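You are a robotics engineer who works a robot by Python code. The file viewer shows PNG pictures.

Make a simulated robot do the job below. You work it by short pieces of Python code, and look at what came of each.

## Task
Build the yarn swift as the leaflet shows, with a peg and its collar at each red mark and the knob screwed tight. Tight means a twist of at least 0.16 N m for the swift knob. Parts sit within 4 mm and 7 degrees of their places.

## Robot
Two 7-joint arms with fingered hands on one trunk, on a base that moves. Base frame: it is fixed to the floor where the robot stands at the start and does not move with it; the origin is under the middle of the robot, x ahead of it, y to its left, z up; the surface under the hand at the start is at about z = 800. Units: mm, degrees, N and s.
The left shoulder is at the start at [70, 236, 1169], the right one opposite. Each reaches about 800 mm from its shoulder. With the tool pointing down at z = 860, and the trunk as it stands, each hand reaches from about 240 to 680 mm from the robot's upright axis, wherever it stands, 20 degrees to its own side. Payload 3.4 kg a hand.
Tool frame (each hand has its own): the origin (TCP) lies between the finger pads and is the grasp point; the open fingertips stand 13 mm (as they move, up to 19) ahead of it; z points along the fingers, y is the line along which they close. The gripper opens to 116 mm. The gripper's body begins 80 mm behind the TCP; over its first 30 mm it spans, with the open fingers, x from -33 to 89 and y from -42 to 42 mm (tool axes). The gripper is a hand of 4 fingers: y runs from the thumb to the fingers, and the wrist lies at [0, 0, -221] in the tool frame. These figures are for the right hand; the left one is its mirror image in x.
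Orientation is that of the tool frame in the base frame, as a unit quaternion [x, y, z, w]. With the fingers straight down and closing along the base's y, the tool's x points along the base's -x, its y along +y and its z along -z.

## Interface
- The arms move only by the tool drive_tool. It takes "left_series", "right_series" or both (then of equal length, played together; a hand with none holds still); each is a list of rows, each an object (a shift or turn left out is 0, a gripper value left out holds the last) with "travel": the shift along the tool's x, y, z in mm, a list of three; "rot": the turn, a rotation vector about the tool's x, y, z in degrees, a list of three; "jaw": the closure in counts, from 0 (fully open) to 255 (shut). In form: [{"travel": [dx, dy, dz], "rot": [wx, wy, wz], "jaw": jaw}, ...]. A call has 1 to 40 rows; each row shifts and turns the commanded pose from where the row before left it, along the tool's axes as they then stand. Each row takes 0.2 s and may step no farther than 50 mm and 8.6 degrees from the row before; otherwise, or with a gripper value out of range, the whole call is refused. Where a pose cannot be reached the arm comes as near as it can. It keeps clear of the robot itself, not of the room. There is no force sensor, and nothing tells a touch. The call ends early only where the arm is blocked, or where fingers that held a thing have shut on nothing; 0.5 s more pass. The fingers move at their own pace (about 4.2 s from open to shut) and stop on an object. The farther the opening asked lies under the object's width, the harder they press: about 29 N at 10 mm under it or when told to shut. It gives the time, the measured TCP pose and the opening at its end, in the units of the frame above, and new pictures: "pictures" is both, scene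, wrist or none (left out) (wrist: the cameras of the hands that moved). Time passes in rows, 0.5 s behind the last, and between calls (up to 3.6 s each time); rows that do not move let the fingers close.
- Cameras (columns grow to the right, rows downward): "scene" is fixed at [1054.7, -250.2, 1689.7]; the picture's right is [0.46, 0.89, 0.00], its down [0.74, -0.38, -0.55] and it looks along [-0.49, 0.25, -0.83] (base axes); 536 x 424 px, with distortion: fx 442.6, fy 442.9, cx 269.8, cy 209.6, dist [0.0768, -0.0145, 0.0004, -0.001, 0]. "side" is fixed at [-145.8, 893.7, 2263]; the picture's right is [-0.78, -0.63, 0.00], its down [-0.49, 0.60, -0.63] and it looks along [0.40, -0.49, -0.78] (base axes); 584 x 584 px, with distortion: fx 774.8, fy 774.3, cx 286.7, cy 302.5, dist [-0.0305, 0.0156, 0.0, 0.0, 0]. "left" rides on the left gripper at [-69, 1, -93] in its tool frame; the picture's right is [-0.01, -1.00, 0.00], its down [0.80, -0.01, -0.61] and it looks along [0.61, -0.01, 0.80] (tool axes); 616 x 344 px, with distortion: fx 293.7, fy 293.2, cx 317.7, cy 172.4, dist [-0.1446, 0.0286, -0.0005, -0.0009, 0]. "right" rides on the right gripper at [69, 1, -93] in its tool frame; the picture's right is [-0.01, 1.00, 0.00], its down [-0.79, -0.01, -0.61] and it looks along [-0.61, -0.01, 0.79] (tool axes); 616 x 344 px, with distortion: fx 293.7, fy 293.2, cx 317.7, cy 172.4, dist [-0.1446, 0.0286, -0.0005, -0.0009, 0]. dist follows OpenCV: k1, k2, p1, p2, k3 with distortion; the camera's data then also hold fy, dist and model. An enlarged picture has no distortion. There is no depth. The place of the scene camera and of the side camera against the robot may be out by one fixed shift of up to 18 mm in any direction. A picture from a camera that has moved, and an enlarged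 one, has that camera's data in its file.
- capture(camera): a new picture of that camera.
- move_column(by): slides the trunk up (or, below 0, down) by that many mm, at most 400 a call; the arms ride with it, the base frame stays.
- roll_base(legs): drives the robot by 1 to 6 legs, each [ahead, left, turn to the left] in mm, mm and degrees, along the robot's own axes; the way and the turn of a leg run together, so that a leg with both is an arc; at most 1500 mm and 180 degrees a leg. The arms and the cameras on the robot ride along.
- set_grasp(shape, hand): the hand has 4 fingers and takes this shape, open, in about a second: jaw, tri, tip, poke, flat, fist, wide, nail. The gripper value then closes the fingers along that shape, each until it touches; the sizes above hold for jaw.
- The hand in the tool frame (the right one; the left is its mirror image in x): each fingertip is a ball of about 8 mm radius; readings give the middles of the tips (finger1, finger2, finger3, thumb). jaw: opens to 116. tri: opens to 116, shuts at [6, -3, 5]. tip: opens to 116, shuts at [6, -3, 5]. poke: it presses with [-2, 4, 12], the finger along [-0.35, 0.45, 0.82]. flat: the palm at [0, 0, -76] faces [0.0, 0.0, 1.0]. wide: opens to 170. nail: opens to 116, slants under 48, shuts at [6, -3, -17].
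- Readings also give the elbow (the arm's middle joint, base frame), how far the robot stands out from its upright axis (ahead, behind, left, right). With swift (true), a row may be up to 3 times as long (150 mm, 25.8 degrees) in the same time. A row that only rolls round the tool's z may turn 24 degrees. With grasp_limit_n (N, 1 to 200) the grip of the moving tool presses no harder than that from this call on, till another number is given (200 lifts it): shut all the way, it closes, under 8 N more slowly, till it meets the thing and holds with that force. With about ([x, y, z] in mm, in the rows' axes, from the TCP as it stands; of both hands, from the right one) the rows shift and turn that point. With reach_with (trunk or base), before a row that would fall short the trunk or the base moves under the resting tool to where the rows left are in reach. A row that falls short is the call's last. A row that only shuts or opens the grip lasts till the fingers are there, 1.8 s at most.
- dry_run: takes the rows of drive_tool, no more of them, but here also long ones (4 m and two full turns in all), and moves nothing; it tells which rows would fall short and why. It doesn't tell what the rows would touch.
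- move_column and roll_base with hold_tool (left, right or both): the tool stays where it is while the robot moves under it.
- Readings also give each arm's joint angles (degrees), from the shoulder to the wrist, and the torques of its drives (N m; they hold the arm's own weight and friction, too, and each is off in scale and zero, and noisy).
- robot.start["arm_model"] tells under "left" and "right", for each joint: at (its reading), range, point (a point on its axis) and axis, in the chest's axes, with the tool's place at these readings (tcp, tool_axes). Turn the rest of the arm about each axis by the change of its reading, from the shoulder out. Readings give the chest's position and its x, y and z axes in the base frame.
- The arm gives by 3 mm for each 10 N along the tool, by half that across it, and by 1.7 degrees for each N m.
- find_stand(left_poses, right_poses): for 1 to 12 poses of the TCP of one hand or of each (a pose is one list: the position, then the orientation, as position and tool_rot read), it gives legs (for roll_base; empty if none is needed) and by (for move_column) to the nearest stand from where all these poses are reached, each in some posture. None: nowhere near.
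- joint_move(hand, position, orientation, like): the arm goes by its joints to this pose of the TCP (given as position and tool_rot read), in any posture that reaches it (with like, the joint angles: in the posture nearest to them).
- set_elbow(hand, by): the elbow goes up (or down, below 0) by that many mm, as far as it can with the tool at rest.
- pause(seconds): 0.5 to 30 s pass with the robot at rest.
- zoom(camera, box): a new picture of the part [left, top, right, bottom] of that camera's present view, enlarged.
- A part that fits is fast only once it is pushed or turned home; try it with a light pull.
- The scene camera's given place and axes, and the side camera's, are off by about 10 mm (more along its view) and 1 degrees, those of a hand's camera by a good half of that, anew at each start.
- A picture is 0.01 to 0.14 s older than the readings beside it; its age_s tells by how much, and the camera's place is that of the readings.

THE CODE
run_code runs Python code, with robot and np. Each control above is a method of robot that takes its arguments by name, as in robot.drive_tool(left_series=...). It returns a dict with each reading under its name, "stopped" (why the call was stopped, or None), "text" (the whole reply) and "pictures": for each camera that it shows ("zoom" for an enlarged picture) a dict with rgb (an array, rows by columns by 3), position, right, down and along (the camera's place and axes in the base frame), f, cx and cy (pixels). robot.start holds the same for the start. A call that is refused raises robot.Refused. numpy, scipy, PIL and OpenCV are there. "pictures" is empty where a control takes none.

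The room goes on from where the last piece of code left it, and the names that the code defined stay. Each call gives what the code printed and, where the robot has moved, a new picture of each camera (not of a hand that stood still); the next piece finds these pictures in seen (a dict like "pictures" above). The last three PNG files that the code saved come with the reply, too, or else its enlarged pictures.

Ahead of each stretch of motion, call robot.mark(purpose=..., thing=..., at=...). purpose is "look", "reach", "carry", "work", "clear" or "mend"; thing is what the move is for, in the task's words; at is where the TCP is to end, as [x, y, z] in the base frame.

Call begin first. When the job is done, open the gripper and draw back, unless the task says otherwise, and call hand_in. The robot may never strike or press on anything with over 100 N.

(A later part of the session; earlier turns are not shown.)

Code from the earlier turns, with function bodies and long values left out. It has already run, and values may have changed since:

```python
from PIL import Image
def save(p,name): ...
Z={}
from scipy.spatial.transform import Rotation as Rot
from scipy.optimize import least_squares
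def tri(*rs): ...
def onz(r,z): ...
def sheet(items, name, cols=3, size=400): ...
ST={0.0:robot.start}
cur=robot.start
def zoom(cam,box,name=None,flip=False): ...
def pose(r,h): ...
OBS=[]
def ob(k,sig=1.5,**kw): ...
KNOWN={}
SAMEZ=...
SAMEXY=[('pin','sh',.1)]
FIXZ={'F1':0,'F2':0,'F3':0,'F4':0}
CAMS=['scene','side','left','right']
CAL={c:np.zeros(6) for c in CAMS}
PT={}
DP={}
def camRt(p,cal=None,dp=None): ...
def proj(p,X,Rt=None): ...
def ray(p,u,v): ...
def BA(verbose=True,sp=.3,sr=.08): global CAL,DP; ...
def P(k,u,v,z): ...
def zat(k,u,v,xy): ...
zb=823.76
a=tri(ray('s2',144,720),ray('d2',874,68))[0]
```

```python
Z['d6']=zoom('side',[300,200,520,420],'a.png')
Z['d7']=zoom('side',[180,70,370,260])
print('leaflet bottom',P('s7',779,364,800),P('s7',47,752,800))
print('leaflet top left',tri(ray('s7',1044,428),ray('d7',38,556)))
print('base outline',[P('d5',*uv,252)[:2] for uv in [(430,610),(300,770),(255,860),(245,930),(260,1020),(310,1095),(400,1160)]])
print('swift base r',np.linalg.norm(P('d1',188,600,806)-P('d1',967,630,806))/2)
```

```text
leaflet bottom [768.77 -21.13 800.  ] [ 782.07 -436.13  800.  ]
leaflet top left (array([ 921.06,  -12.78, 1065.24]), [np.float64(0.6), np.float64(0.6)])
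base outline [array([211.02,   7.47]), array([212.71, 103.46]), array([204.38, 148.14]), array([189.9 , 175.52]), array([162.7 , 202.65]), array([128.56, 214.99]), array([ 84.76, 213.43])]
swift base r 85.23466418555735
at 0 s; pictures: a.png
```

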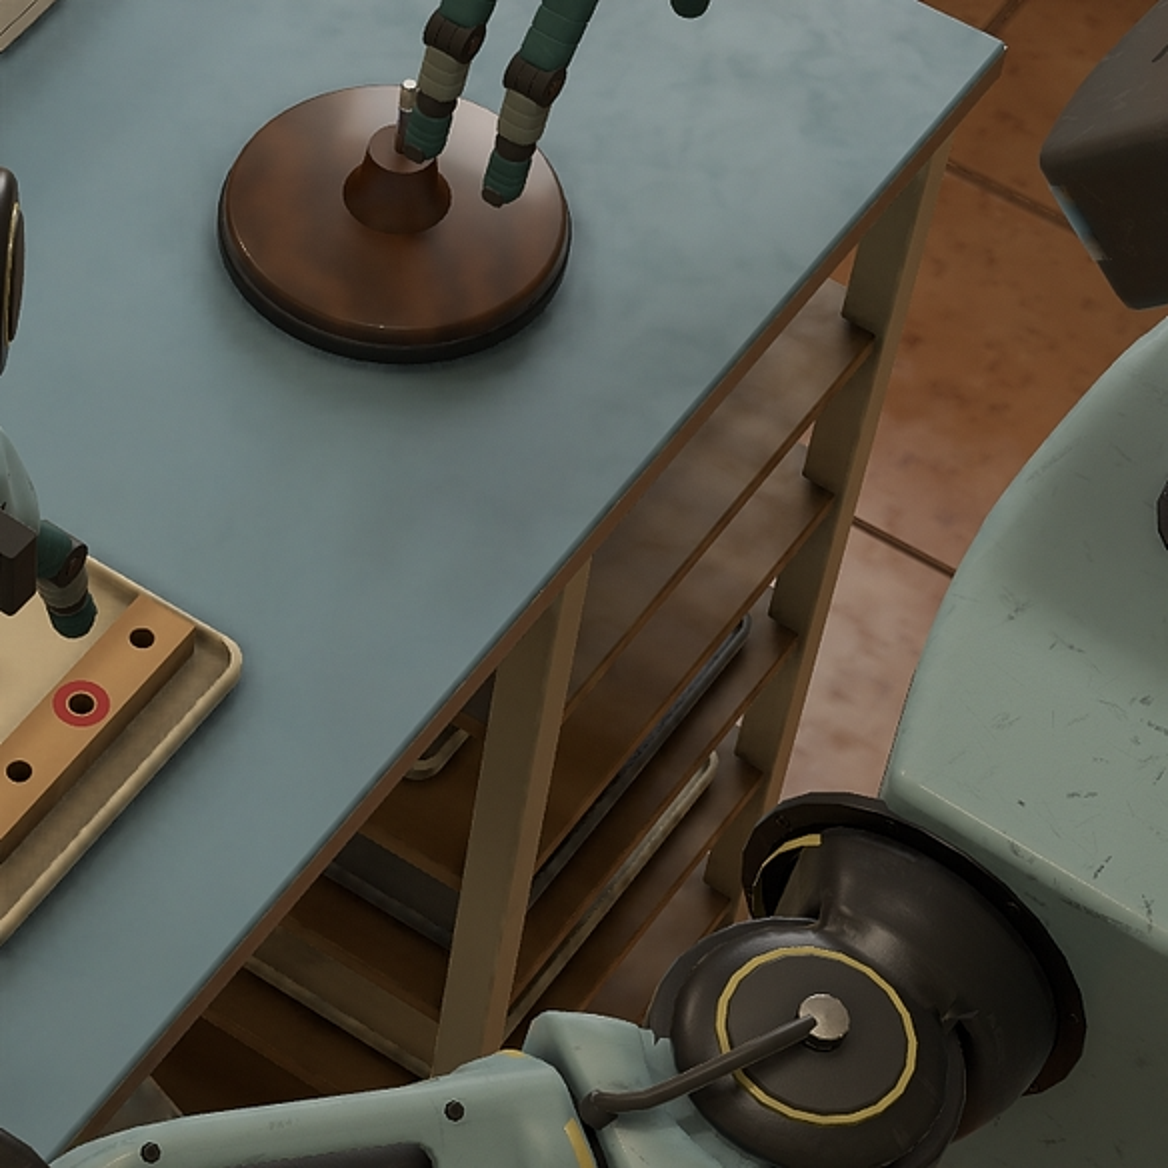

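```python
def Rz(a): return Rot.from_euler('z',a,degrees=True).as_matrix()
def Rd(yaw): return Rz(yaw)@np.diag([-1.,1,-1])
def q(R): return list(Rot.from_matrix(R).as_quat())
AM=robot.start['arm_model']
def FK(h,j,full=False):
    m=AM[h]; R=np.eye(3); t=np.zeros(3); pts=[];axs=[]
    for i in range(7):
        a=np.array(m['axis'][i]); a/=np.linalg.norm(a); p=np.array(m['point'][i])
        pts.append(R@p+t); axs.append(R@a)
        Ri=Rot.from_rotvec(a*np.radians(j[i]-m['at'][i])).as_matrix()
        t=t+R@(p-Ri@p); R=R@Ri
    out=(R@np.array(m['tcp'])+t,R@np.array(m['tool_axes']).T)
    return out+(np.array(pts),np.array(axs)) if full else out
def IK(h,P_,R_,stand,z=1169,j0=None):
    Rc=Rz(stand[2]); Pc=Rc.T@(np.array(P_)-[stand[0],stand[1],z]); Rr=Rc.T@R_
    rg=np.array(AM[h]['range']); best=None
    for j7 in ([-120,0,120] if j0 is None else [j0[6]]):
        s0=np.array(AM[h]['at'] if j0 is None else j0,float); s0[6]=j7; s0=np.clip(s0,rg[:,0]+1,rg[:,1]-1)
        def f(j):
            p,R=FK(h,j); return np.concatenate([p-Pc,200*Rot.from_matrix(R@Rr.T).as_rotvec(),0.01*(j-s0)[:3]])
        s=least_squares(f,s0,bounds=(rg[:,0],rg[:,1]))
        e=np.linalg.norm(s.fun[:6])
        if best is None or e<best[0]-.1: best=(e,s.x)
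    return best
C=PT['pin'][:2]
T=[('washer',[477,443,817],-178),('washer',[477,443,817],-88),('pin',[*C,930],-178),('pin',[*C,870],-88),('low',[480,241,820],-88),('up',[718,298,820],-88),('up hi',[700,298,960],-88),('up2',[C[0]-50,C[1],900],2),('knob',[586,440,822],-90),('pin',[*C,930],10),('pin',[*C,910],-300),
('peg',[627,29,890],-135),('far',[C[0]+145,C[1],980],-135),('right',[C[0],C[1]-145,980],-135),('far',[C[0]+145,C[1],900],-135),('right',[C[0],C[1]-145,900],-135),('near',[C[0]-145,C[1],1000],-135),('left',[C[0],C[1]+145,1000],-135),('c2',[645,290,818],-135)]
for stand in [(75,-140,-30),(75,-115,-35)]:
    print(stand)
    for n,p,y in T:
        e,j=IK('left',p,Rd(y),stand); print('  ',n,y,round(e,1),j.round(0))
print(robot.find_stand(left_poses=[list(map(float,p))+q(Rd(y)) for n,p,y in [T[i] for i in (0,2,4,5,7,8,11,12,13,16,17,18)]])['text'])
```

```text
(75, -140, -30)
   washer -178 0.0 [  74.  125. -114.   77.  110.  -57. -114.]
   washer -88 0.0 [ -13.  115.  -86.   77. -164.  -39.  -69.]
   pin -178 0.0 [ 80.  33. -80.  93.  82. -95.   1.]
   pin -88 0.0 [ 74.  32. -84.  91.  77. -88.  90.]
   low -88 0.0 [  65.  129. -105.  121.  -94.   53. -157.]
   up -88 0.0 [ 64.  82. -89.  46. 105. -70.  -6.]
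   up hi -88 0.0 [ 82.  94. -81.  63.  90. -92.   1.]
   up2 2 0.0 [  77.   33.  -83.  102.   79.  -92. -170.]
   knob -90 0.0 [  68.  102. -110.   52.  122.  -62.  -29.]
   pin 10 0.0 [  80.   33.  -80.   93.   82.  -95. -171.]
   pin -300 0.0 [  78.   33.  -82.   93.   80.  -92. -121.]
   peg -135 0.0 [ 75.  88. -85. 110.  86. -81.   7.]
   far -135 0.0 [ 86.  19. -74.  48.  77. -99.  13.]
   right -135 0.0 [ 87.  -3. -76.  46.  78. -98.  33.]
   far -135 0.0 [ 79.  19. -76.  48.  76. -91.  12.]
   right -135 0.0 [ 79.  -3. -78.  45.  74. -91.  32.]
   near -135 0.0 [  88.   28.  -79.  115.   93. -100.   73.]
   left -135 0.0 [  85.   62.  -74.  117.   93. -101.   39.]
   c2 -135 0.0 [ 69. 100. -98.  76. 101. -63. -42.]
(75, -115, -35)
   washer -178 0.0 [  74.  133. -116.   82.  109.  -55. -112.]
   washer -88 0.0 [  -1.  117. -100.   82. -164.  -36.  -71.]
   pin -178 0.0 [ 80.  36. -80.  94.  82. -94.   4.]
   pin -88 0.0 [ 74.  35. -83.  92.  77. -88.  93.]
   low -88 0.0 [  62.  135. -107.  124.  -94.   49. -155.]
   up -88 0.0 [ 66.  91. -96.  56. 108. -66.  -2.]
   up hi -88 0.0 [ 84. 103. -84.  70.  91. -91.   4.]
   up2 2 0.0 [  77.   36.  -83.  102.   80.  -91. -167.]
   knob -90 0.0 [  74.  112. -114.   60.  117.  -61.  -25.]
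   pin 10 0.0 [  80.   36.  -80.   94.   82.  -94. -168.]
   pin -300 0.0 [  78.   36.  -81.   94.   80.  -92. -118.]
   peg -135 0.0 [ 75.  93. -86. 113.  86. -80.  10.]
   far -135 0.0 [ 86.  25. -74.  52.  78. -99.  16.]
   right -135 0.0 [ 87.   0. -76.  46.  78. -98.  35.]
   far -135 0.0 [ 79.  25. -76.  51.  77. -91.  16.]
   right -135 0.0 [ 79.   0. -78.  45.  74. -91.  34.]
   near -135 0.0 [  88.   30.  -78.  115.   93. -100.   75.]
   left -135 0.0 [  85.   66.  -74.  119.   93. -101.   43.]
   c2 -135 0.0 [  70.  107. -101.   82.  101.  -61.  -39.]
legs: [[150.0, 0.0, 0.0], [0.0, 0.0, -60.0]]
by: 0.0
at 0 s; pictures: scene, side
```

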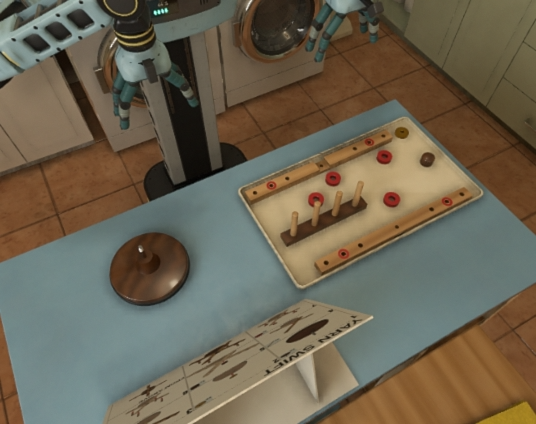

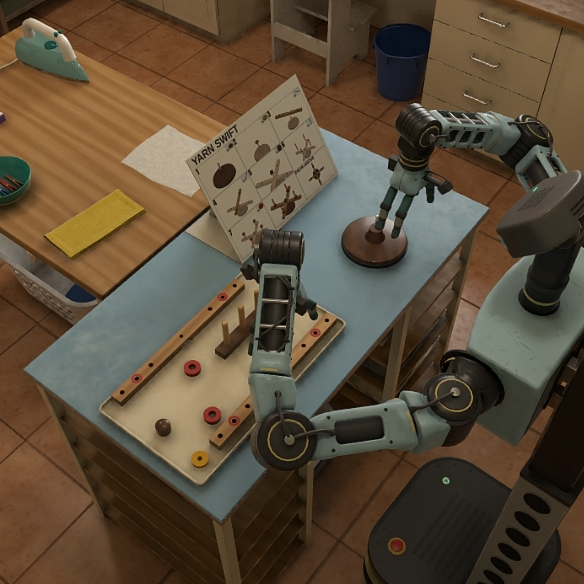

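```python
def upd(r):
    global cur
    cur=r; ST[r['time_s']]=r
    if r.get('stopped'): print('STOPPED:',r['stopped'])
    return r
def yaw_tilt(R):
    M=R@np.diag([-1.,1,-1]); y=np.degrees(np.arctan2(M[1,0]-M[0,1],M[0,0]+M[1,1]))
    return round(y,2),np.degrees(Rot.from_matrix(M@Rz(-y)).as_rotvec())[:2]
def show(h='left'):
    p,R=pose(cur,h); print('t',cur['time_s'],h,p,'yaw,tilt',*yaw_tilt(R),'open',cur[h+'_opening'],'\n  j',cur[h+'_joint angles'],'tq',cur[h+'_joint torques'],'elbow',cur[h+'_elbow'],'\n  tips',cur[h+'_fingertips'])
robot.mark(purpose='reach',thing='washer',at=[477,443,817])
r=upd(robot.roll_base(legs=[[108,-118,-30]]))
print(r['text'])
```

```text
time_s: 2.3
left_position: [549.2, -133.8, 1107.7]
left_tool_rot: [0.262, 0.965, 0.001, -0.002]
left_opening: 115.9
left_shape: jaw
left_fingertips: [[-18.3, 66.0, 5.1], [18.5, 66.6, 5.5], [19.2, -65.5, 5.2], [-19.3, -65.7, 5.5]]
left_joint angles: [94.8, 59.2, -65.7, 111.7, 103.9, -115.2, 146.2]
left_joint torques: [12.6, -0.15, 5.45, 0.11, 0.01, 0.0, 0.13]
left_elbow: [504.0, 140.2, 1193.2]
right_position: [346.6, -483.7, 1105.5]
right_tool_rot: [0.262, 0.965, 0.0, -0.002]
right_opening: 116.0
right_shape: jaw
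right_fingertips: [[19.6, 66.1, 5.2], [-19.1, 65.9, 4.6], [-18.7, -65.5, 4.8], [18.3, -66.6, 5.0]]
right_joint angles: [93.1, 42.8, -64.4, 109.2, -77.9, 115.2, 159.7]
right_joint torques: [11.69, -0.23, 5.39, -0.14, 0.07, -0.02, 0.05]
right_elbow: [116.1, -632.6, 1194.8]
trunk travel left (down, up): [-676.0, 264.0]
robot x, y, heading: [71.9, -140.3, -30.5]
stands out: [504.0, 263.0, 530.0, 475.0]
chest position: [75.1, -142.1, 1168.4]
chest axes: [[0.8624, -0.5063, -0.0029], [0.5063, 0.8624, 0.0003], [0.0024, -0.0017, 1.0]]
at 2 s; pictures: scene, right, left, side
```

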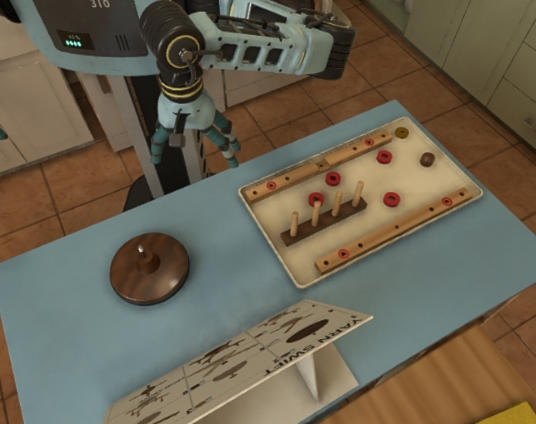

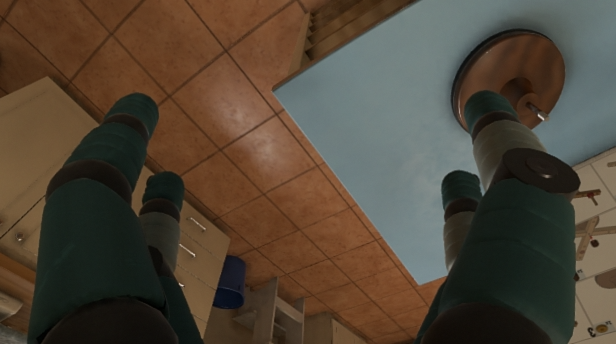

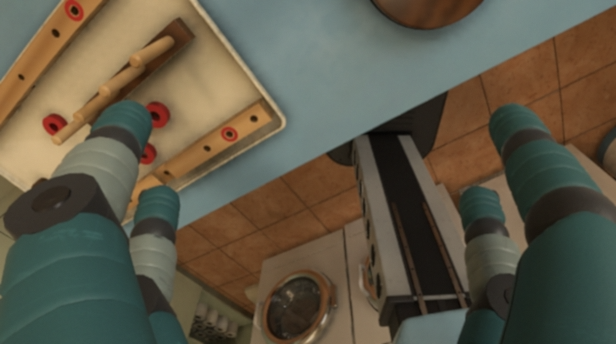

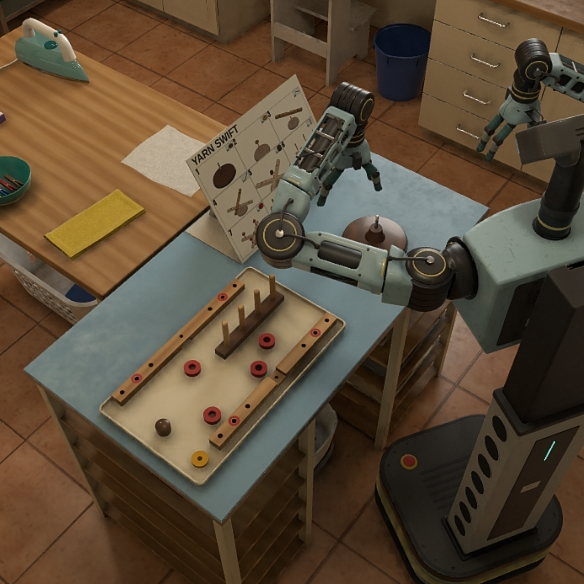

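```python
Z['l1']=zoom('left',[0,0,300,200],'a.png')
sheet([('r4','right',(533,108),29),('r5','right',(273,90),29),('d8','side',(375,178),48),('s8','scene',(196,140),50),('d9','side',(497,140),48),('d10','side',(265,350),48)],'b.png')
Z['d11']=zoom('side',[150,255,310,415],'c.png')
```

```text
at 2 s; pictures: a.png, b.png, c.png
```

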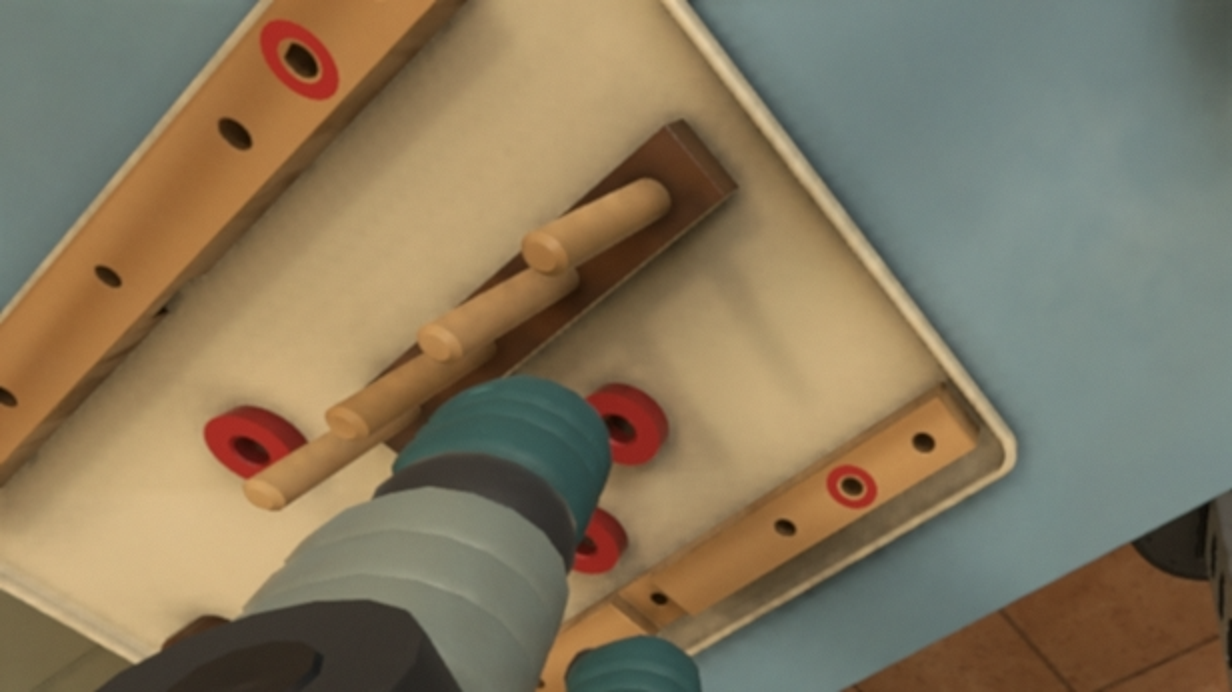

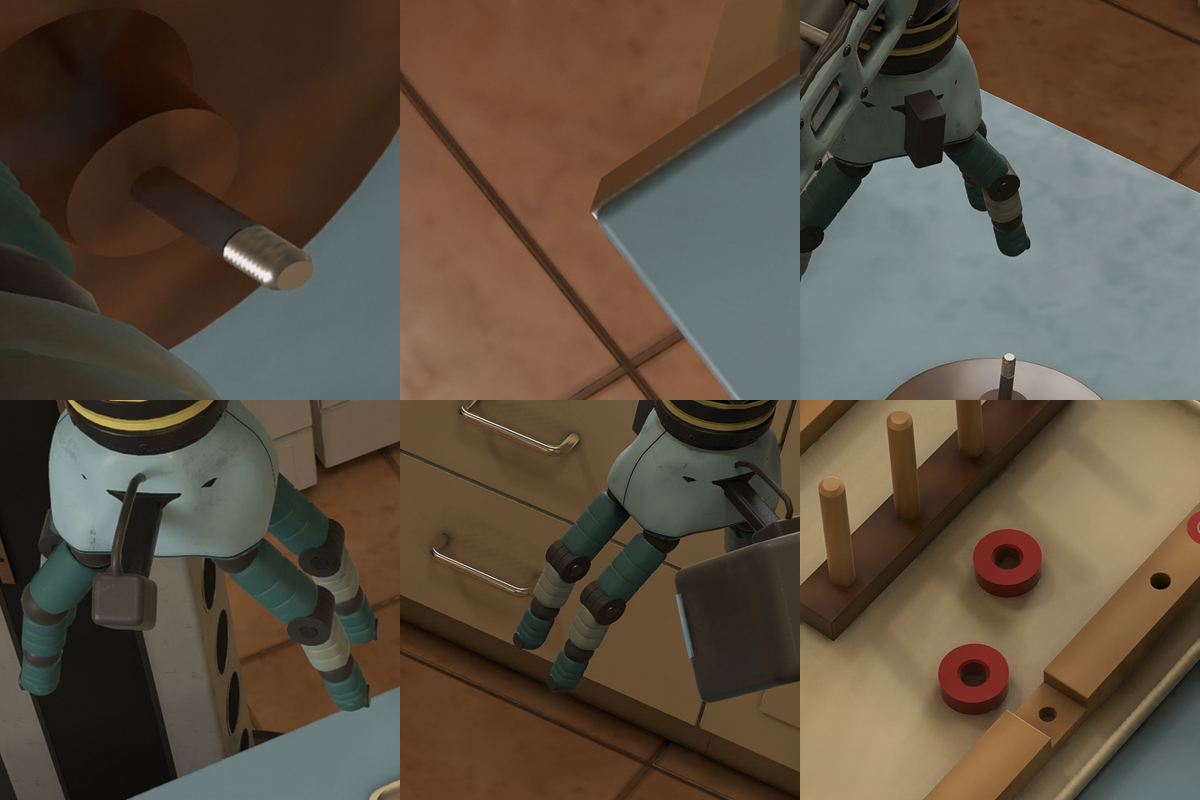

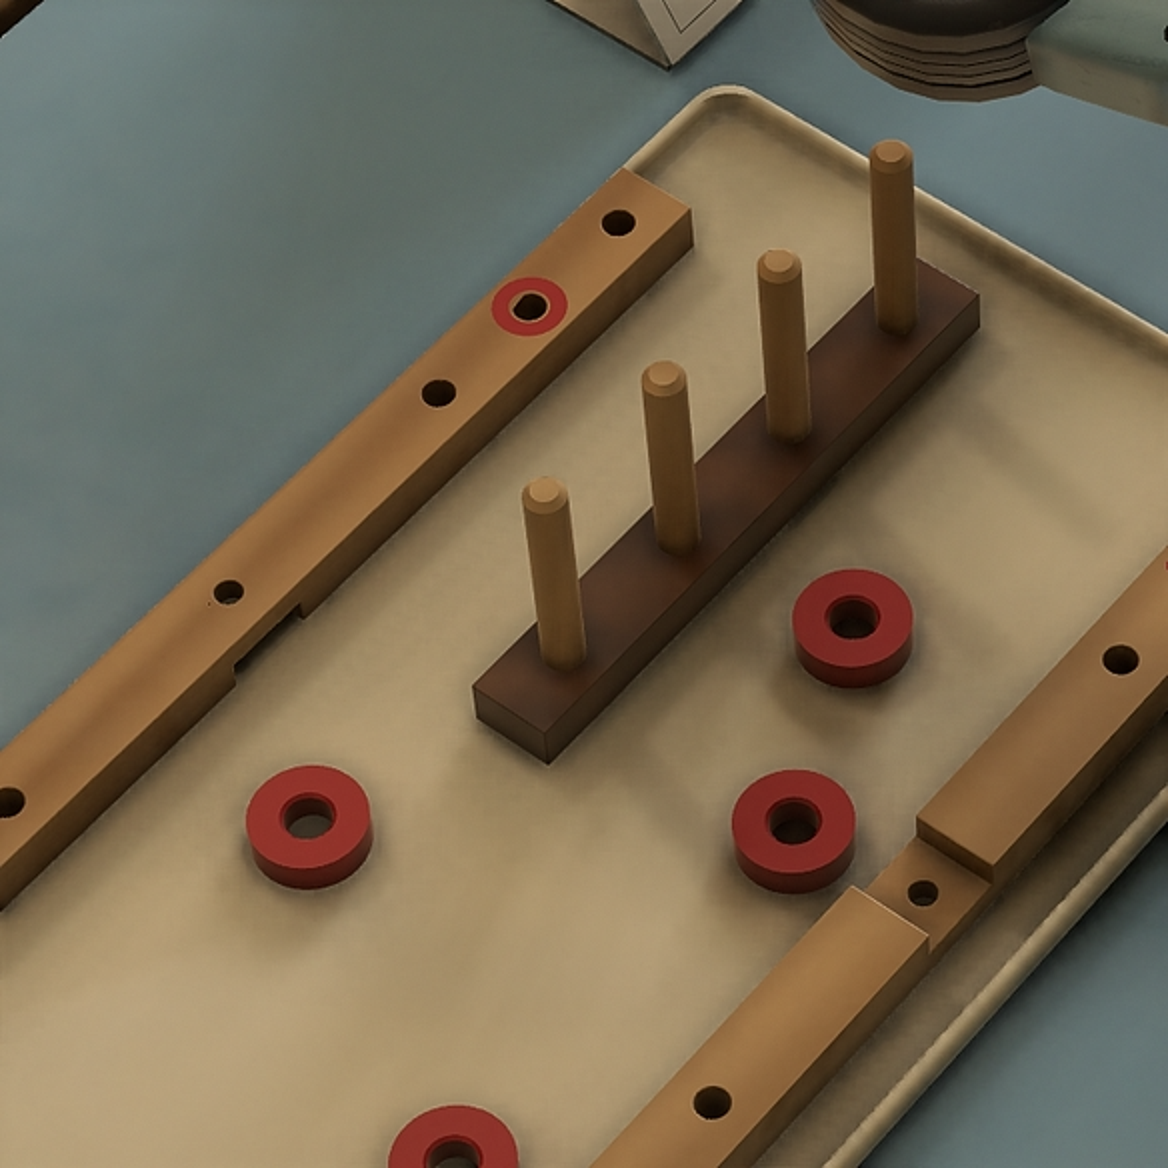

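```python
ob('l1',1.5,Um2=(300,59),Um1=(235,134),U0=(108,276),p1=(541,253),p2=(436,343),p3=(343,423),p4=(261,494),c2=(249,449),c4=(618,428),L0=(659,599),Lm1=(785,527),Lm2=(852,486),Lm3=(924,442))
ob('r4',1.5,pin=(295,275),sh=(153,183)); ob('r5',4,T2=(592,214))
ob('d11',1.5,Um3=(618,222),Um2=(529,306),Um1=(438,393),U0=(229,592),p1=(891,152),p2=(779,262),p3=(664,374),p4=(545,490),c2=(308,816),c3=(794,820),c4=(853,617),L0=(923,892),L1=(712,1102),Lm1=(1120,659))
for h,sg in (('right',1),('left',-1)):
    P_,R=pose(cur,h)
    for i,t in enumerate([[19,66,5],[-19,66,5],[-19,-66,5],[19,-66,5]]):
        KNOWN[f'{h[0]}g{i+1}']=(P_+R@(np.array(t)*[sg,1,1]),0.7)
ob('s8',2,lg4=(39,677),lg1=(351,693),lg2=(360,627))
ob('d8',2,lg3=(1011,241))
ob('d9',2,rg2=(529,635),rg1=(565,677))
BA()
from scipy.spatial.transform import Slerp
from scipy.ndimage import gaussian_filter1d
def J(op): return int(np.clip(round(255*(1-op/116)),0,255))
def path(p0,R0,wps,v=40,w=7.5,smooth=.6,y0=None):
    """wps: list of (pos, R or yaw[, v]); returns list of poses, one per row; corners rounded, eased ends"""
    Ps=[np.array(p0,float)];Rs=[R0];ts=[0.]
    for wp in wps:
        p=np.array(wp[0],float); R=Rd(wp[1]) if np.isscalar(wp[1]) else wp[1]; vv=wp[2] if len(wp)>2 else v
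        a=np.degrees(Rot.from_matrix(Rs[-1].T@R).magnitude())
        ts.append(ts[-1]+max(np.linalg.norm(p-Ps[-1])/vv,a/w,1e-3)); Ps.append(p); Rs.append(R)
    T=ts[-1]; pad=2*smooth; n=max(1,int(np.ceil(T+pad)))
    sl=Slerp(ts,Rot.from_matrix(Rs)); Ps=np.array(Ps); out=[]
    for t in np.linspace(-pad/2,T+pad/2,n+1)[1:]:
        tt=np.clip(t+np.linspace(-pad/2,pad/2,9),0,T)
        out.append((np.array([np.interp(tt,ts,Ps[:,k]).mean() for k in range(3)]),sl(tt).mean().as_matrix()))
    return out
def rows_of(p0,R0,ps):
    rows=[]
    for p,R in ps:
        rows.append({'travel':[float(x) for x in R0.T@(p-p0)],'rot':[float(x) for x in np.degrees(Rot.from_matrix(R0.T@R).as_rotvec())]}); p0,R0=p,R
    return rows
CMD={h:pose(cur,h) for h in('left','right')}
def go(wps,h='left',jaw=None,dry=False,pre=[],post=[],quiet=False,**kw):
    pk={k:kw.pop(k) for k in('v','w','smooth') if k in kw}
    ps=path(*CMD[h],wps,**pk) if wps else []
    rows=rows_of(*CMD[h],ps)
    if jaw is not None:
        for i,jv in (jaw.items() if isinstance(jaw,dict) else [(0,jaw)]): rows[i]['jaw']=jv
    rows=[dict(x) for x in pre]+rows+[dict(x) for x in post]
    if dry:
        print(len(rows),robot.dry_run(**{h+'_series':rows})['text']); return
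    r=upd(robot.drive_tool(**{h+'_series':rows},**kw))
    if ps: CMD[h]=ps[-1]
    if r['stopped']: CMD[h]=pose(r,h); print(r['text'][:600])
    if not quiet:
        show(h); print('  meas-cmd',pose(r,h)[0]-CMD[h][0])
    return r
W=PT['washer']
wps=[([560,150,1040],-80),([W[0]+10,W[1]-30,930],-165),([W[0],W[1],865],-178)]
go(wps,dry=True)
```

```text
cost 23.9 175
scene [ 0.44 -0.72 -0.72 -0.22 -0.04 -0.47] [1.62 1.61 1.38 0.1  0.09 0.07]
side [ 2.4  -1.98  1.8  -0.67 -0.8  -0.1 ] [2.9  3.26 2.98 0.11 0.1  0.08]
left [-0.99 -2.89 14.    0.26  0.51  0.1 ] [0.82 0.94 0.89 0.15 0.13 0.14]
right [ 2.22  2.7   2.83  0.17 -0.24 -0.2 ] [0.77 0.9  0.71 0.13 0.11 0.1 ]
F1 [310.5  125.83   0.  ] [2.36 2.12 1.  ]
F2 [ 322.48 -220.57   -0.  ] [2.34 2.17 1.  ]
F3 [-398.71 1140.1     0.  ] [4.43 3.95 1.  ]
F4 [-374.33  443.5     0.  ] [3.87 2.7  1.  ]
L0 [481.04 190.64 814.1 ] [0.7  0.74 1.03]
L1 [477.72 290.82 824.08] [0.77 0.85 0.94]
L2 [476.15 335.94 824.1 ] [0.86 0.94 0.94]
L3 [474.68 380.81 824.1 ] [0.91 1.01 0.94]
Lm1 [484.53  90.7  824.09] [0.6  0.59 0.94]
Lm2 [486.08  45.74 824.1 ] [0.59 0.57 0.94]
Lm3 [487.7    0.53 824.1 ] [0.58 0.53 0.94]
T1 [353.41 512.45 794.79] [1.15 1.24 1.52]
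T2 [ 392.64 -589.56  794.69] [1.1  1.5  1.58]
T3 [948.97 532.54 794.74] [2.15 2.   1.63]
U0 [717.97 248.27 824.51] [0.92 1.09 1.18]
U1 [715.51 348.16 824.08] [0.9  1.19 0.94]
U2 [713.88 393.31 824.1 ] [0.92 1.23 0.94]
U3 [712.68 438.13 824.08] [0.96 1.31 0.94]
Um1 [721.6  148.15 824.09] [0.76 0.91 0.94]
Um2 [723.15 103.09 824.1 ] [0.73 0.85 0.94]
Um3 [724.79  57.97 824.09] [0.74 0.79 0.94]
btn [136.59 119.26 244.94] [1.78 2.93 8.22]
c1 [526.88 350.27 816.01] [0.87 1.01 0.98]
c2 [644.6  289.89 816.01] [0.81 1.   0.98]
c3 [527.84 196.53 815.98] [0.71 0.78 0.98]
c4 [563.69 126.95 816.  ] [0.69 0.75 0.98]
led [ 136.36 -123.51  241.05] [1.76 4.31 9.07]
p1 [627.82  29.31 905.41] [0.59 0.66 0.76]
p2 [625.9   85.48 905.39] [0.6  0.7  0.76]
p3 [623.94 141.34 905.4 ] [0.64 0.76 0.76]
p4 [621.93 197.21 905.4 ] [0.67 0.81 0.76]
pin [ 555.   -285.33  901.87] [0.59 0.54 0.82]
sh [ 555.01 -285.34  859.26] [0.59 0.55 0.9 ]
washer [476.66 442.02 812.15] [0.98 1.11 1.2 ]
22 every row is in reach
left fingertips at the last pose, as now bent (base frame): [[459.0, 377.0, 859.0], [497.0, 378.0, 859.0], [493.0, 510.0, 859.0], [455.0, 508.0, 859.0]]
at 2 s; pictures: scene, side
```

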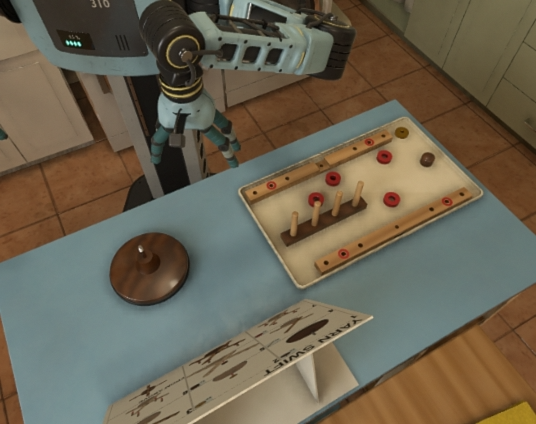

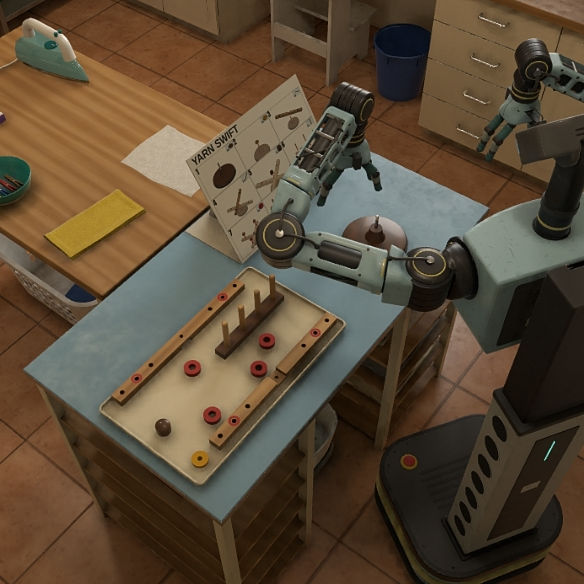

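```python
robot.mark(purpose='reach',thing='washer',at=[W[0],W[1],817])
go(wps,jaw=J(31))
Z['l2']=zoom('left',[190,40,440,290],'a.png')
sheet([('s9','scene',(405,118),40),('d12','side',(197,450),48)],'b.png',2,600)
```

```text
t 7.7 left [477.3 443.4 863. ] yaw,tilt -178.05 [-0.23 -0.23] open 30.9 
  j [96.5, 134.7, -104.7, 80.1, 87.4, -79.1, -111.3] tq [-5.61, -1.02, 5.91, 1.09, -0.06, -0.04, 0.17] elbow [211.5, 301.9, 1140.0] 
  tips [[-19.4, 22.3, 5.0], [18.7, 23.1, 4.6], [19.1, -22.2, 5.0], [-19.3, -23.4, 5.3]]
  meas-cmd [ 0.64  1.38 -2.  ]
at 8 s; pictures: scene, left, side, a.png, b.png
```

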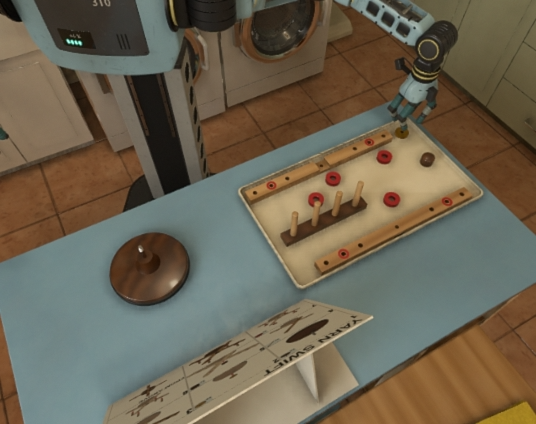

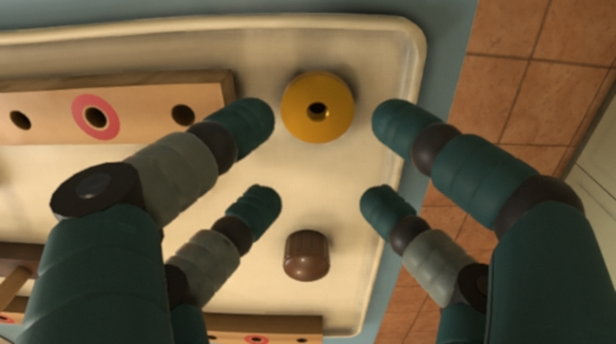

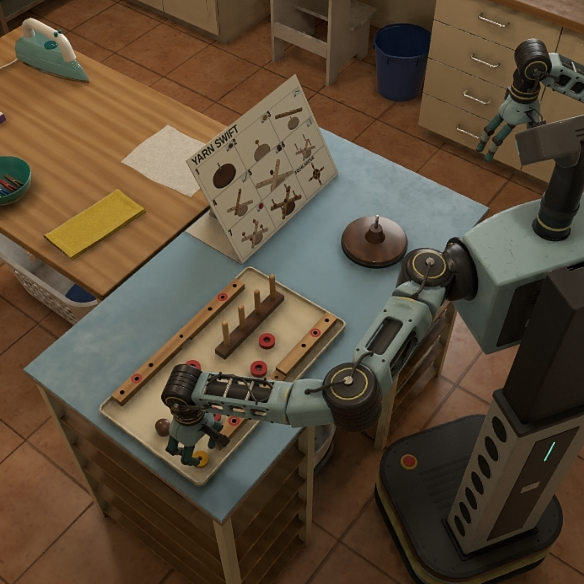

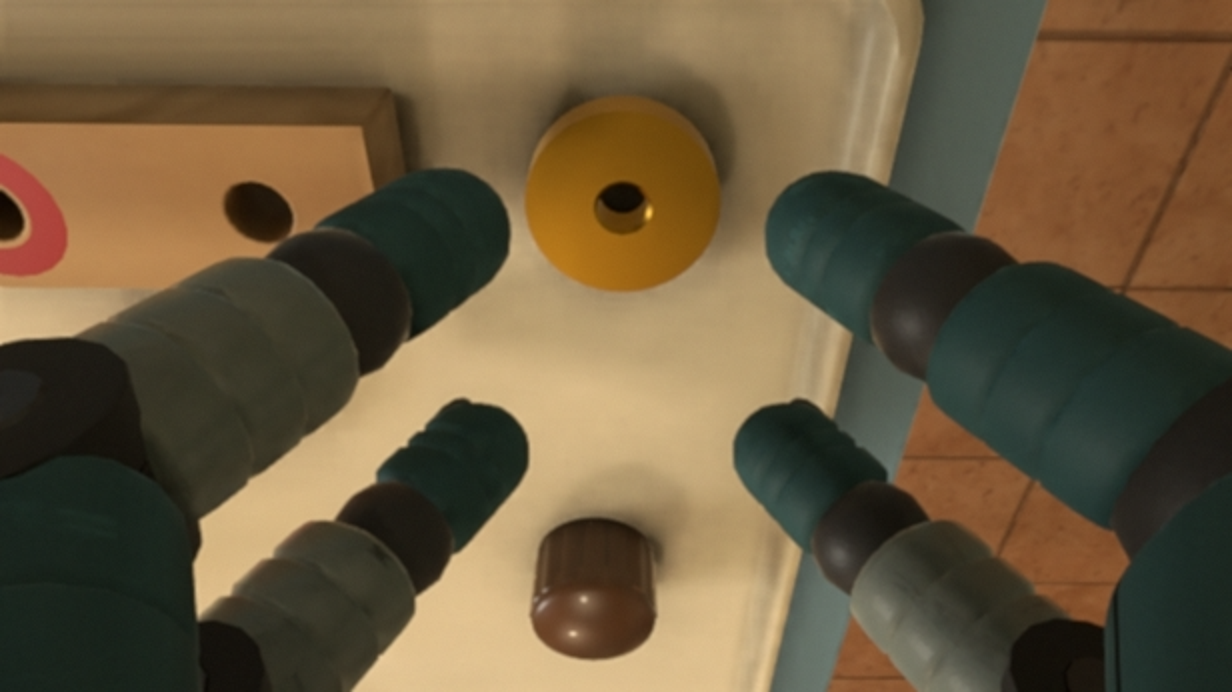

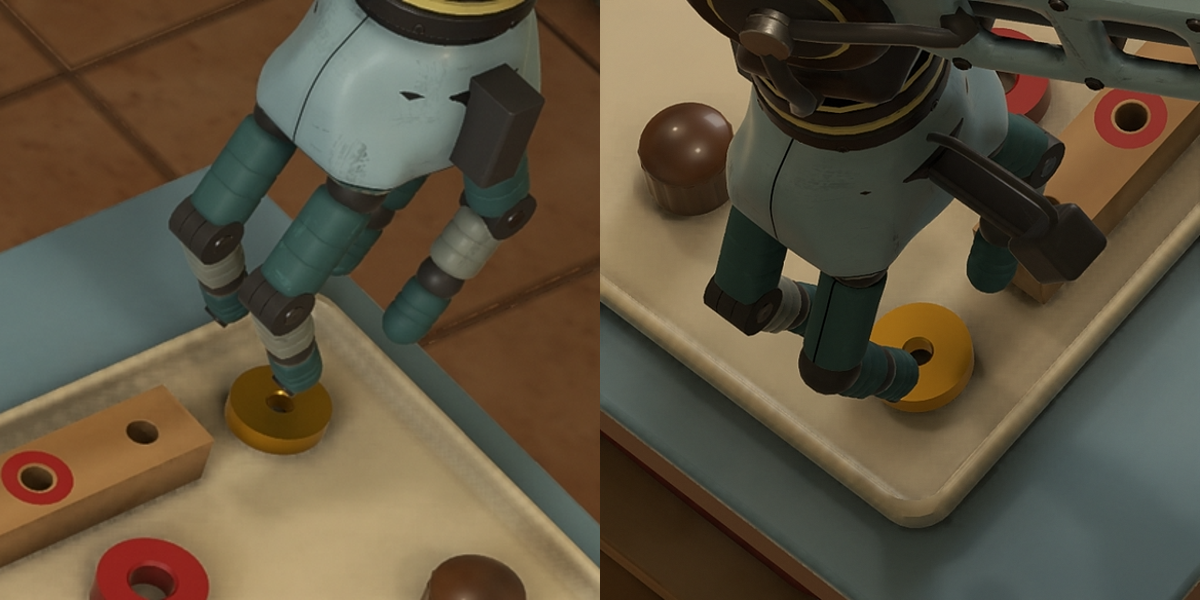

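```python
def tipsk(tag,h='left',y=None):
    P_,R=pose(cur,h); sg=-1 if h=='left' else 1
    y=np.abs(np.array(cur[h+'_fingertips'])[:,1]).mean()
    for i,t in enumerate([[19,y,5],[-19,y,5],[-19,-y,5],[19,-y,5]]):
        KNOWN[f'{tag}{i+1}']=(P_+R@(np.array(t)*[sg,1,1]),0.5)
tipsk('lh')
ob('l2',1.5,washer=(622,207),L3=(258,211)); ob('l2',5,lh1=(447,230),lh2=(477,453),lh3=(785,453),lh4=(829,233))
ob('s9',2,lh3=(403,323),lh2=(299,373)); ob('d12',2,lh1=(991,270))
BA(['washer','L3','L0','pin','U0'])
def toolray(k,u,v,h='left'):
    p=Z[k] if isinstance(k,str) else k
    P_,R=pose(ST[p['t']],h); o,d=ray(p,u,v); return R.T@(o-P_),R.T@d
def onax(r,i,val): o,d=r; return o+d*(val-o[i])/d[i]
print('distal joints',onax(toolray('l2',338,300),0,-19),onax(toolray('l2',948,308),0,-19),onax(toolray('l2',393,540),0,19))
print('bar end',P('l2',362,126,824.1),P('l2',389,88,804.1))
Z['l3']=zoom('left',[0,0,616,344],'a.png')
```

```text
cost 33.0 193
scene [-0.06 -0.34 -0.53 -0.18  0.02 -0.5 ] [1.4  1.48 1.04 0.09 0.08 0.05]
side [ 2.84 -1.78  1.63 -0.66 -0.82 -0.1 ] [2.69 3.2  1.44 0.11 0.09 0.04]
left [-2.65 -1.82 13.98  0.31  0.56  0.15] [0.54 0.58 0.68 0.13 0.11 0.12]
right [ 2.67  3.    2.53  0.18 -0.22 -0.21] [0.74 0.88 0.68 0.14 0.11 0.09]
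washer [476.55 442.41 813.01] [0.44 0.39 0.74]
L3 [474.54 381.42 824.76] [0.38 0.39 0.5 ]
L0 [481.05 191.14 814.72] [0.42 0.42 0.65]
pin [ 555.17 -284.76  902.28] [0.55 0.48 0.59]
U0 [717.92 248.66 824.91] [0.66 0.62 0.87]
distal joints [-19.    31.23 -11.36] [-19.   -32.81 -11.99] [ 19.    31.81 -11.23]
bar end [459.49 400.79 824.1 ] [459.88 400.2  804.1 ]
at 8 s; pictures: a.png
```

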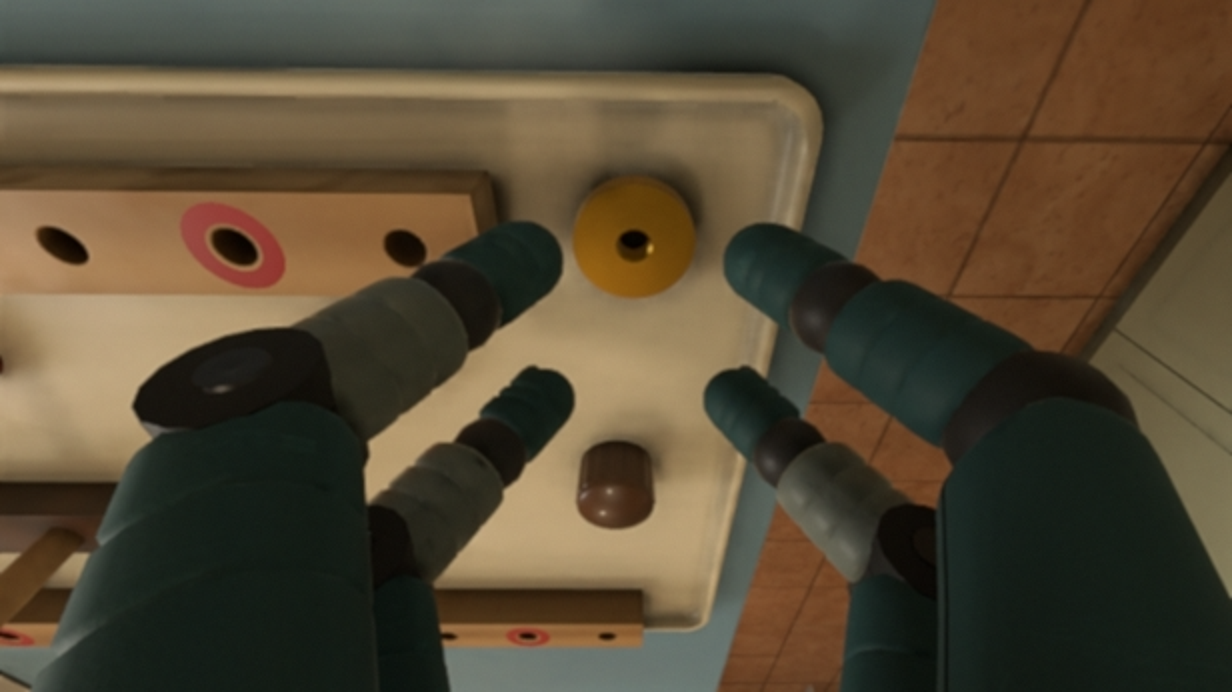

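```python
ob('l3',1.5,L1=(62,246),L2=(234,245),L3=(405,248),U2=(528,636),U3=(607,636))
def rebase(h='left'): CMD[h]=pose(cur,h)
rebase(); W=PT['washer']
go([([W[0],W[1],818.3],-178)],v=15,post=[{'jaw':255}],grasp_limit_n=8)
Z['l4']=zoom('left',[230,80,410,260],'a.png')
```

```text
t 10.8 left [475.  441.8 822.3] yaw,tilt -177.94 [0.11 0.23] open 11.9 
  j [99.7, 133.2, -112.5, 77.2, 86.7, -73.6, -111.7] tq [-5.86, -1.29, 3.74, 0.97, -0.09, -0.09, 0.17] elbow [218.6, 301.0, 1130.5] 
  tips [[-18.9, 9.9, 3.4], [18.7, 12.6, 2.9], [19.1, -11.2, 3.6], [-18.9, -9.2, 3.0]]
  meas-cmd [-1.55 -0.61  4.  ]
at 11 s; pictures: scene, left, side, a.png
```

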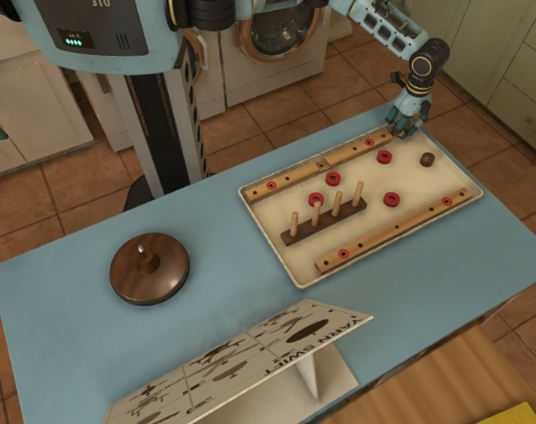

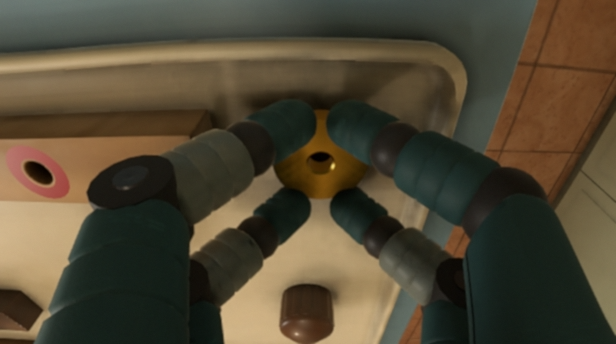

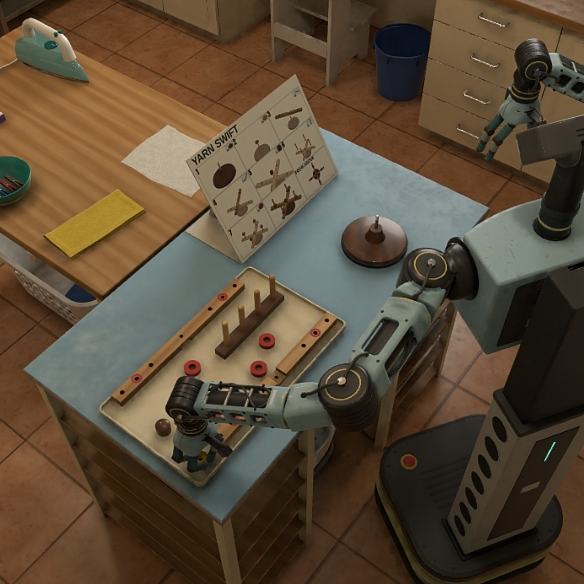

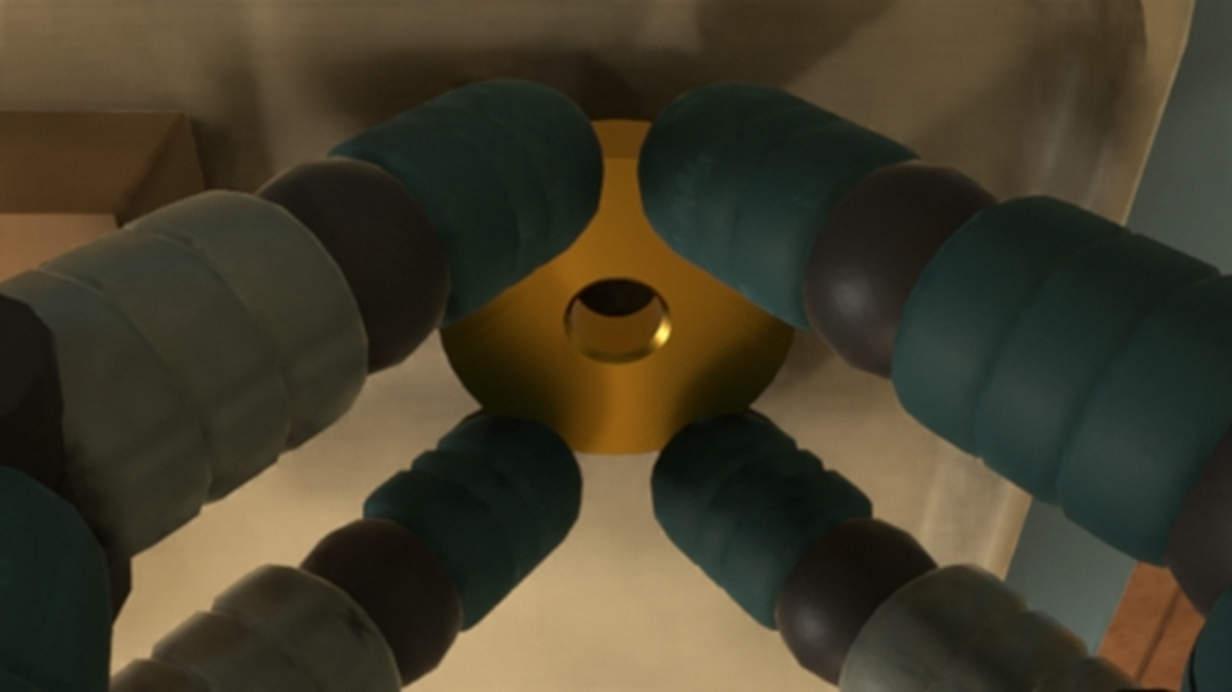

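```python
print(cur['text'])
for k in ['l0','l1','l2','l3','l4']:
    P_,R=pose(ST[Z[k]['t']],'left'); print(k,R.T@(Z[k]['position']-P_))
c=robot.capture(camera='left'); print(c['text'], c['pictures']['left']['position'],Z['l4']['position'])
print(P('l4',618,321,813.0),W, P('l4',117,214,824.76),P('l4',187,114,804.76), P('l2',362,126,824.76))
print(ST[7.7]['chest position'],ST[7.7]['chest axes'])
sheet([('s10','scene',(403,125),25),('d13','side',(197,455),30)],'b.png',2,600)
```

```text
time_s: 10.8
left_position: [475.0, 441.8, 822.3]
left_tool_rot: [1.0, 0.018, -0.002, -0.001]
left_opening: 11.9
left_shape: jaw
left_fingertips: [[-18.9, 9.9, 3.4], [18.7, 12.6, 2.9], [19.1, -11.2, 3.6], [-18.9, -9.2, 3.0]]
left_joint angles: [99.7, 133.2, -112.5, 77.2, 86.7, -73.6, -111.7]
left_joint torques: [-5.86, -1.29, 3.74, 0.97, -0.09, -0.09, 0.17]
left_elbow: [218.6, 301.0, 1130.5]
right_position: [346.7, -483.1, 1104.8]
right_tool_rot: [0.262, 0.965, 0.0, -0.002]
right_opening: 116.0
right_shape: jaw
right_fingertips: [[19.6, 66.1, 5.2], [-19.1, 65.9, 4.6], [-18.7, -65.5, 4.8], [18.3, -66.6, 5.0]]
right_joint angles: [92.9, 42.7, -64.5, 108.9, -78.2, 115.1, 159.4]
right_joint torques: [11.78, -0.76, 5.15, -0.83, 0.07, 0.06, -0.02]
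right_elbow: [114.7, -633.1, 1192.8]
left joints allow a turn about the tool's z of: [60.0, -280.0]
trunk travel left (down, up): [-676.0, 264.0]
robot x, y, heading: [71.9, -140.3, -30.5]
stands out: [457.0, 263.0, 766.0, 474.0]
chest position: [71.8, -139.7, 1170.0]
chest axes: [[0.8624, -0.5062, -0.0009], [0.5062, 0.8624, -0.0004], [0.001, -0.0002, 1.0]]
l0 [-68.32   1.3  -92.34]
l1 [-67.94   1.55 -92.9 ]
l2 [-69.36  -0.3  -92.28]
l3 [-69.36  -0.3  -92.28]
l4 [-68.13   0.47 -91.43]
taken [407.3 438.7 914. ] [407.3 438.7 914. ]
[476.62 441.33 813.  ] [476.55 442.41 813.01] [459.61 400.22 824.76] [460.18 399.77 804.76] [459.24 401.   824.76]
[72.9, -138.6, 1170.2] [[0.8624, -0.5062, -0.001], [0.5062, 0.8624, -0.0013], [0.0015, 0.0006, 1.0]]
at 11 s; pictures: b.png
```

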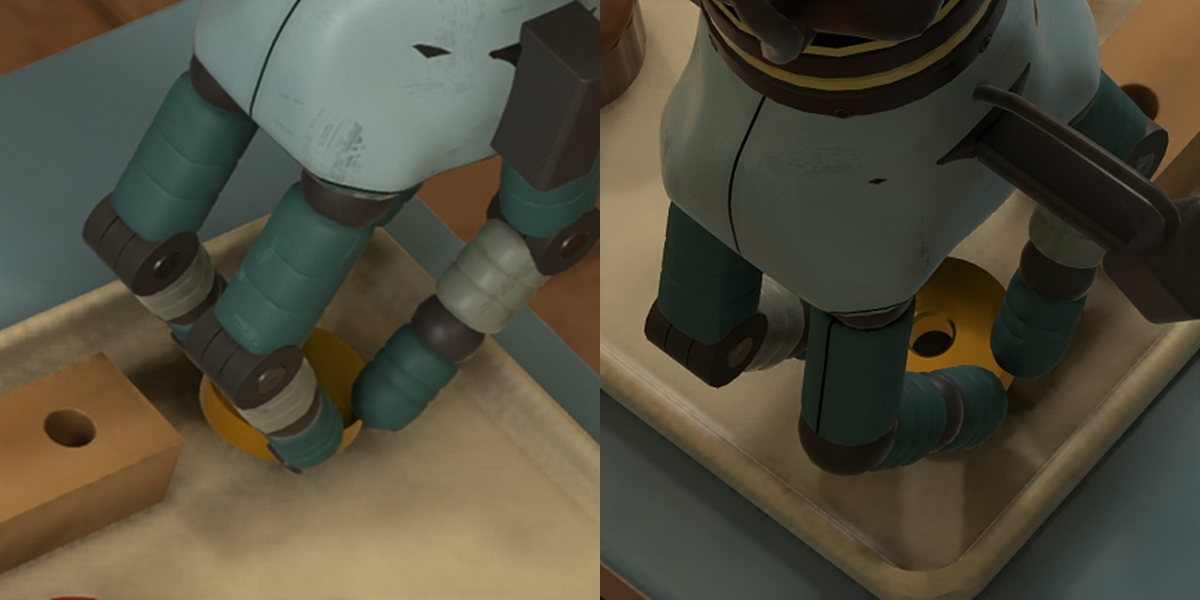

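```python
robot.mark(purpose='mend',thing='washer',at=[W[0],W[1],818])
go([],post=[{'jaw':J(30)},{}])
Z['l5']=zoom('left',[230,80,410,260],'a.png')
def camtcp(p,h='left'):
    # tool pose from the hand camera's own data
    Rc=np.stack([p['right'],p['down'],p['along']],1); R=Rc@MOUNT[h][1].T
    return np.array(p['position'])-R@MOUNT[h][0],R
def fitmount(h):
    a=[];b=[];seen_=set()
    for k,p in Z.items():
        if p['cam']==h and p['t'] not in seen_:
            seen_.add(p['t']); P_,R=pose(ST[p['t']],h); a.append(R.T@(p['position']-P_)); b.append(R.T@np.stack([p['right'],p['down'],p['along']],1))
    m=Rot.from_matrix(b).mean(); return np.mean(a,0),m.as_matrix(),np.array(a),np.degrees((m.inv()*Rot.from_matrix(b)).as_rotvec())
MOUNT={h:fitmount(h) for h in('left','right')}
print(MOUNT['left'][2],MOUNT['left'][3]); print(camtcp(Z['l5'])[0])
```

```text
t 11.9 left [475.6 442.4 820. ] yaw,tilt -177.94 [0.11 0.35] open 31.1 
  j [99.8, 133.1, -112.8, 77.1, 86.7, -73.5, -111.7] tq [-4.75, -2.0, 5.57, 0.43, 0.0, -0.02, 0.15] elbow [220.1, 300.1, 1128.1] 
  tips [[-19.3, 23.1, 3.7], [19.1, 23.4, 3.5], [18.5, -23.3, 5.4], [-18.5, -23.1, 3.7]]
  meas-cmd [-0.95 -0.01  1.7 ]
[[-68.32   1.3  -92.34]
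 [-67.94   1.55 -92.9 ]
 [-69.36  -0.3  -92.28]
 [-68.13   0.47 -91.43]
 [-69.06  -1.16 -92.39]] [[ 0.02  0.07  0.06]
 [ 0.12 -0.    0.06]
 [ 0.04  0.05 -0.1 ]
 [-0.08 -0.11  0.01]
 [-0.1  -0.01 -0.03]]
[475.2  443.9  820.24]
at 12 s; pictures: scene, left, side, a.png
```

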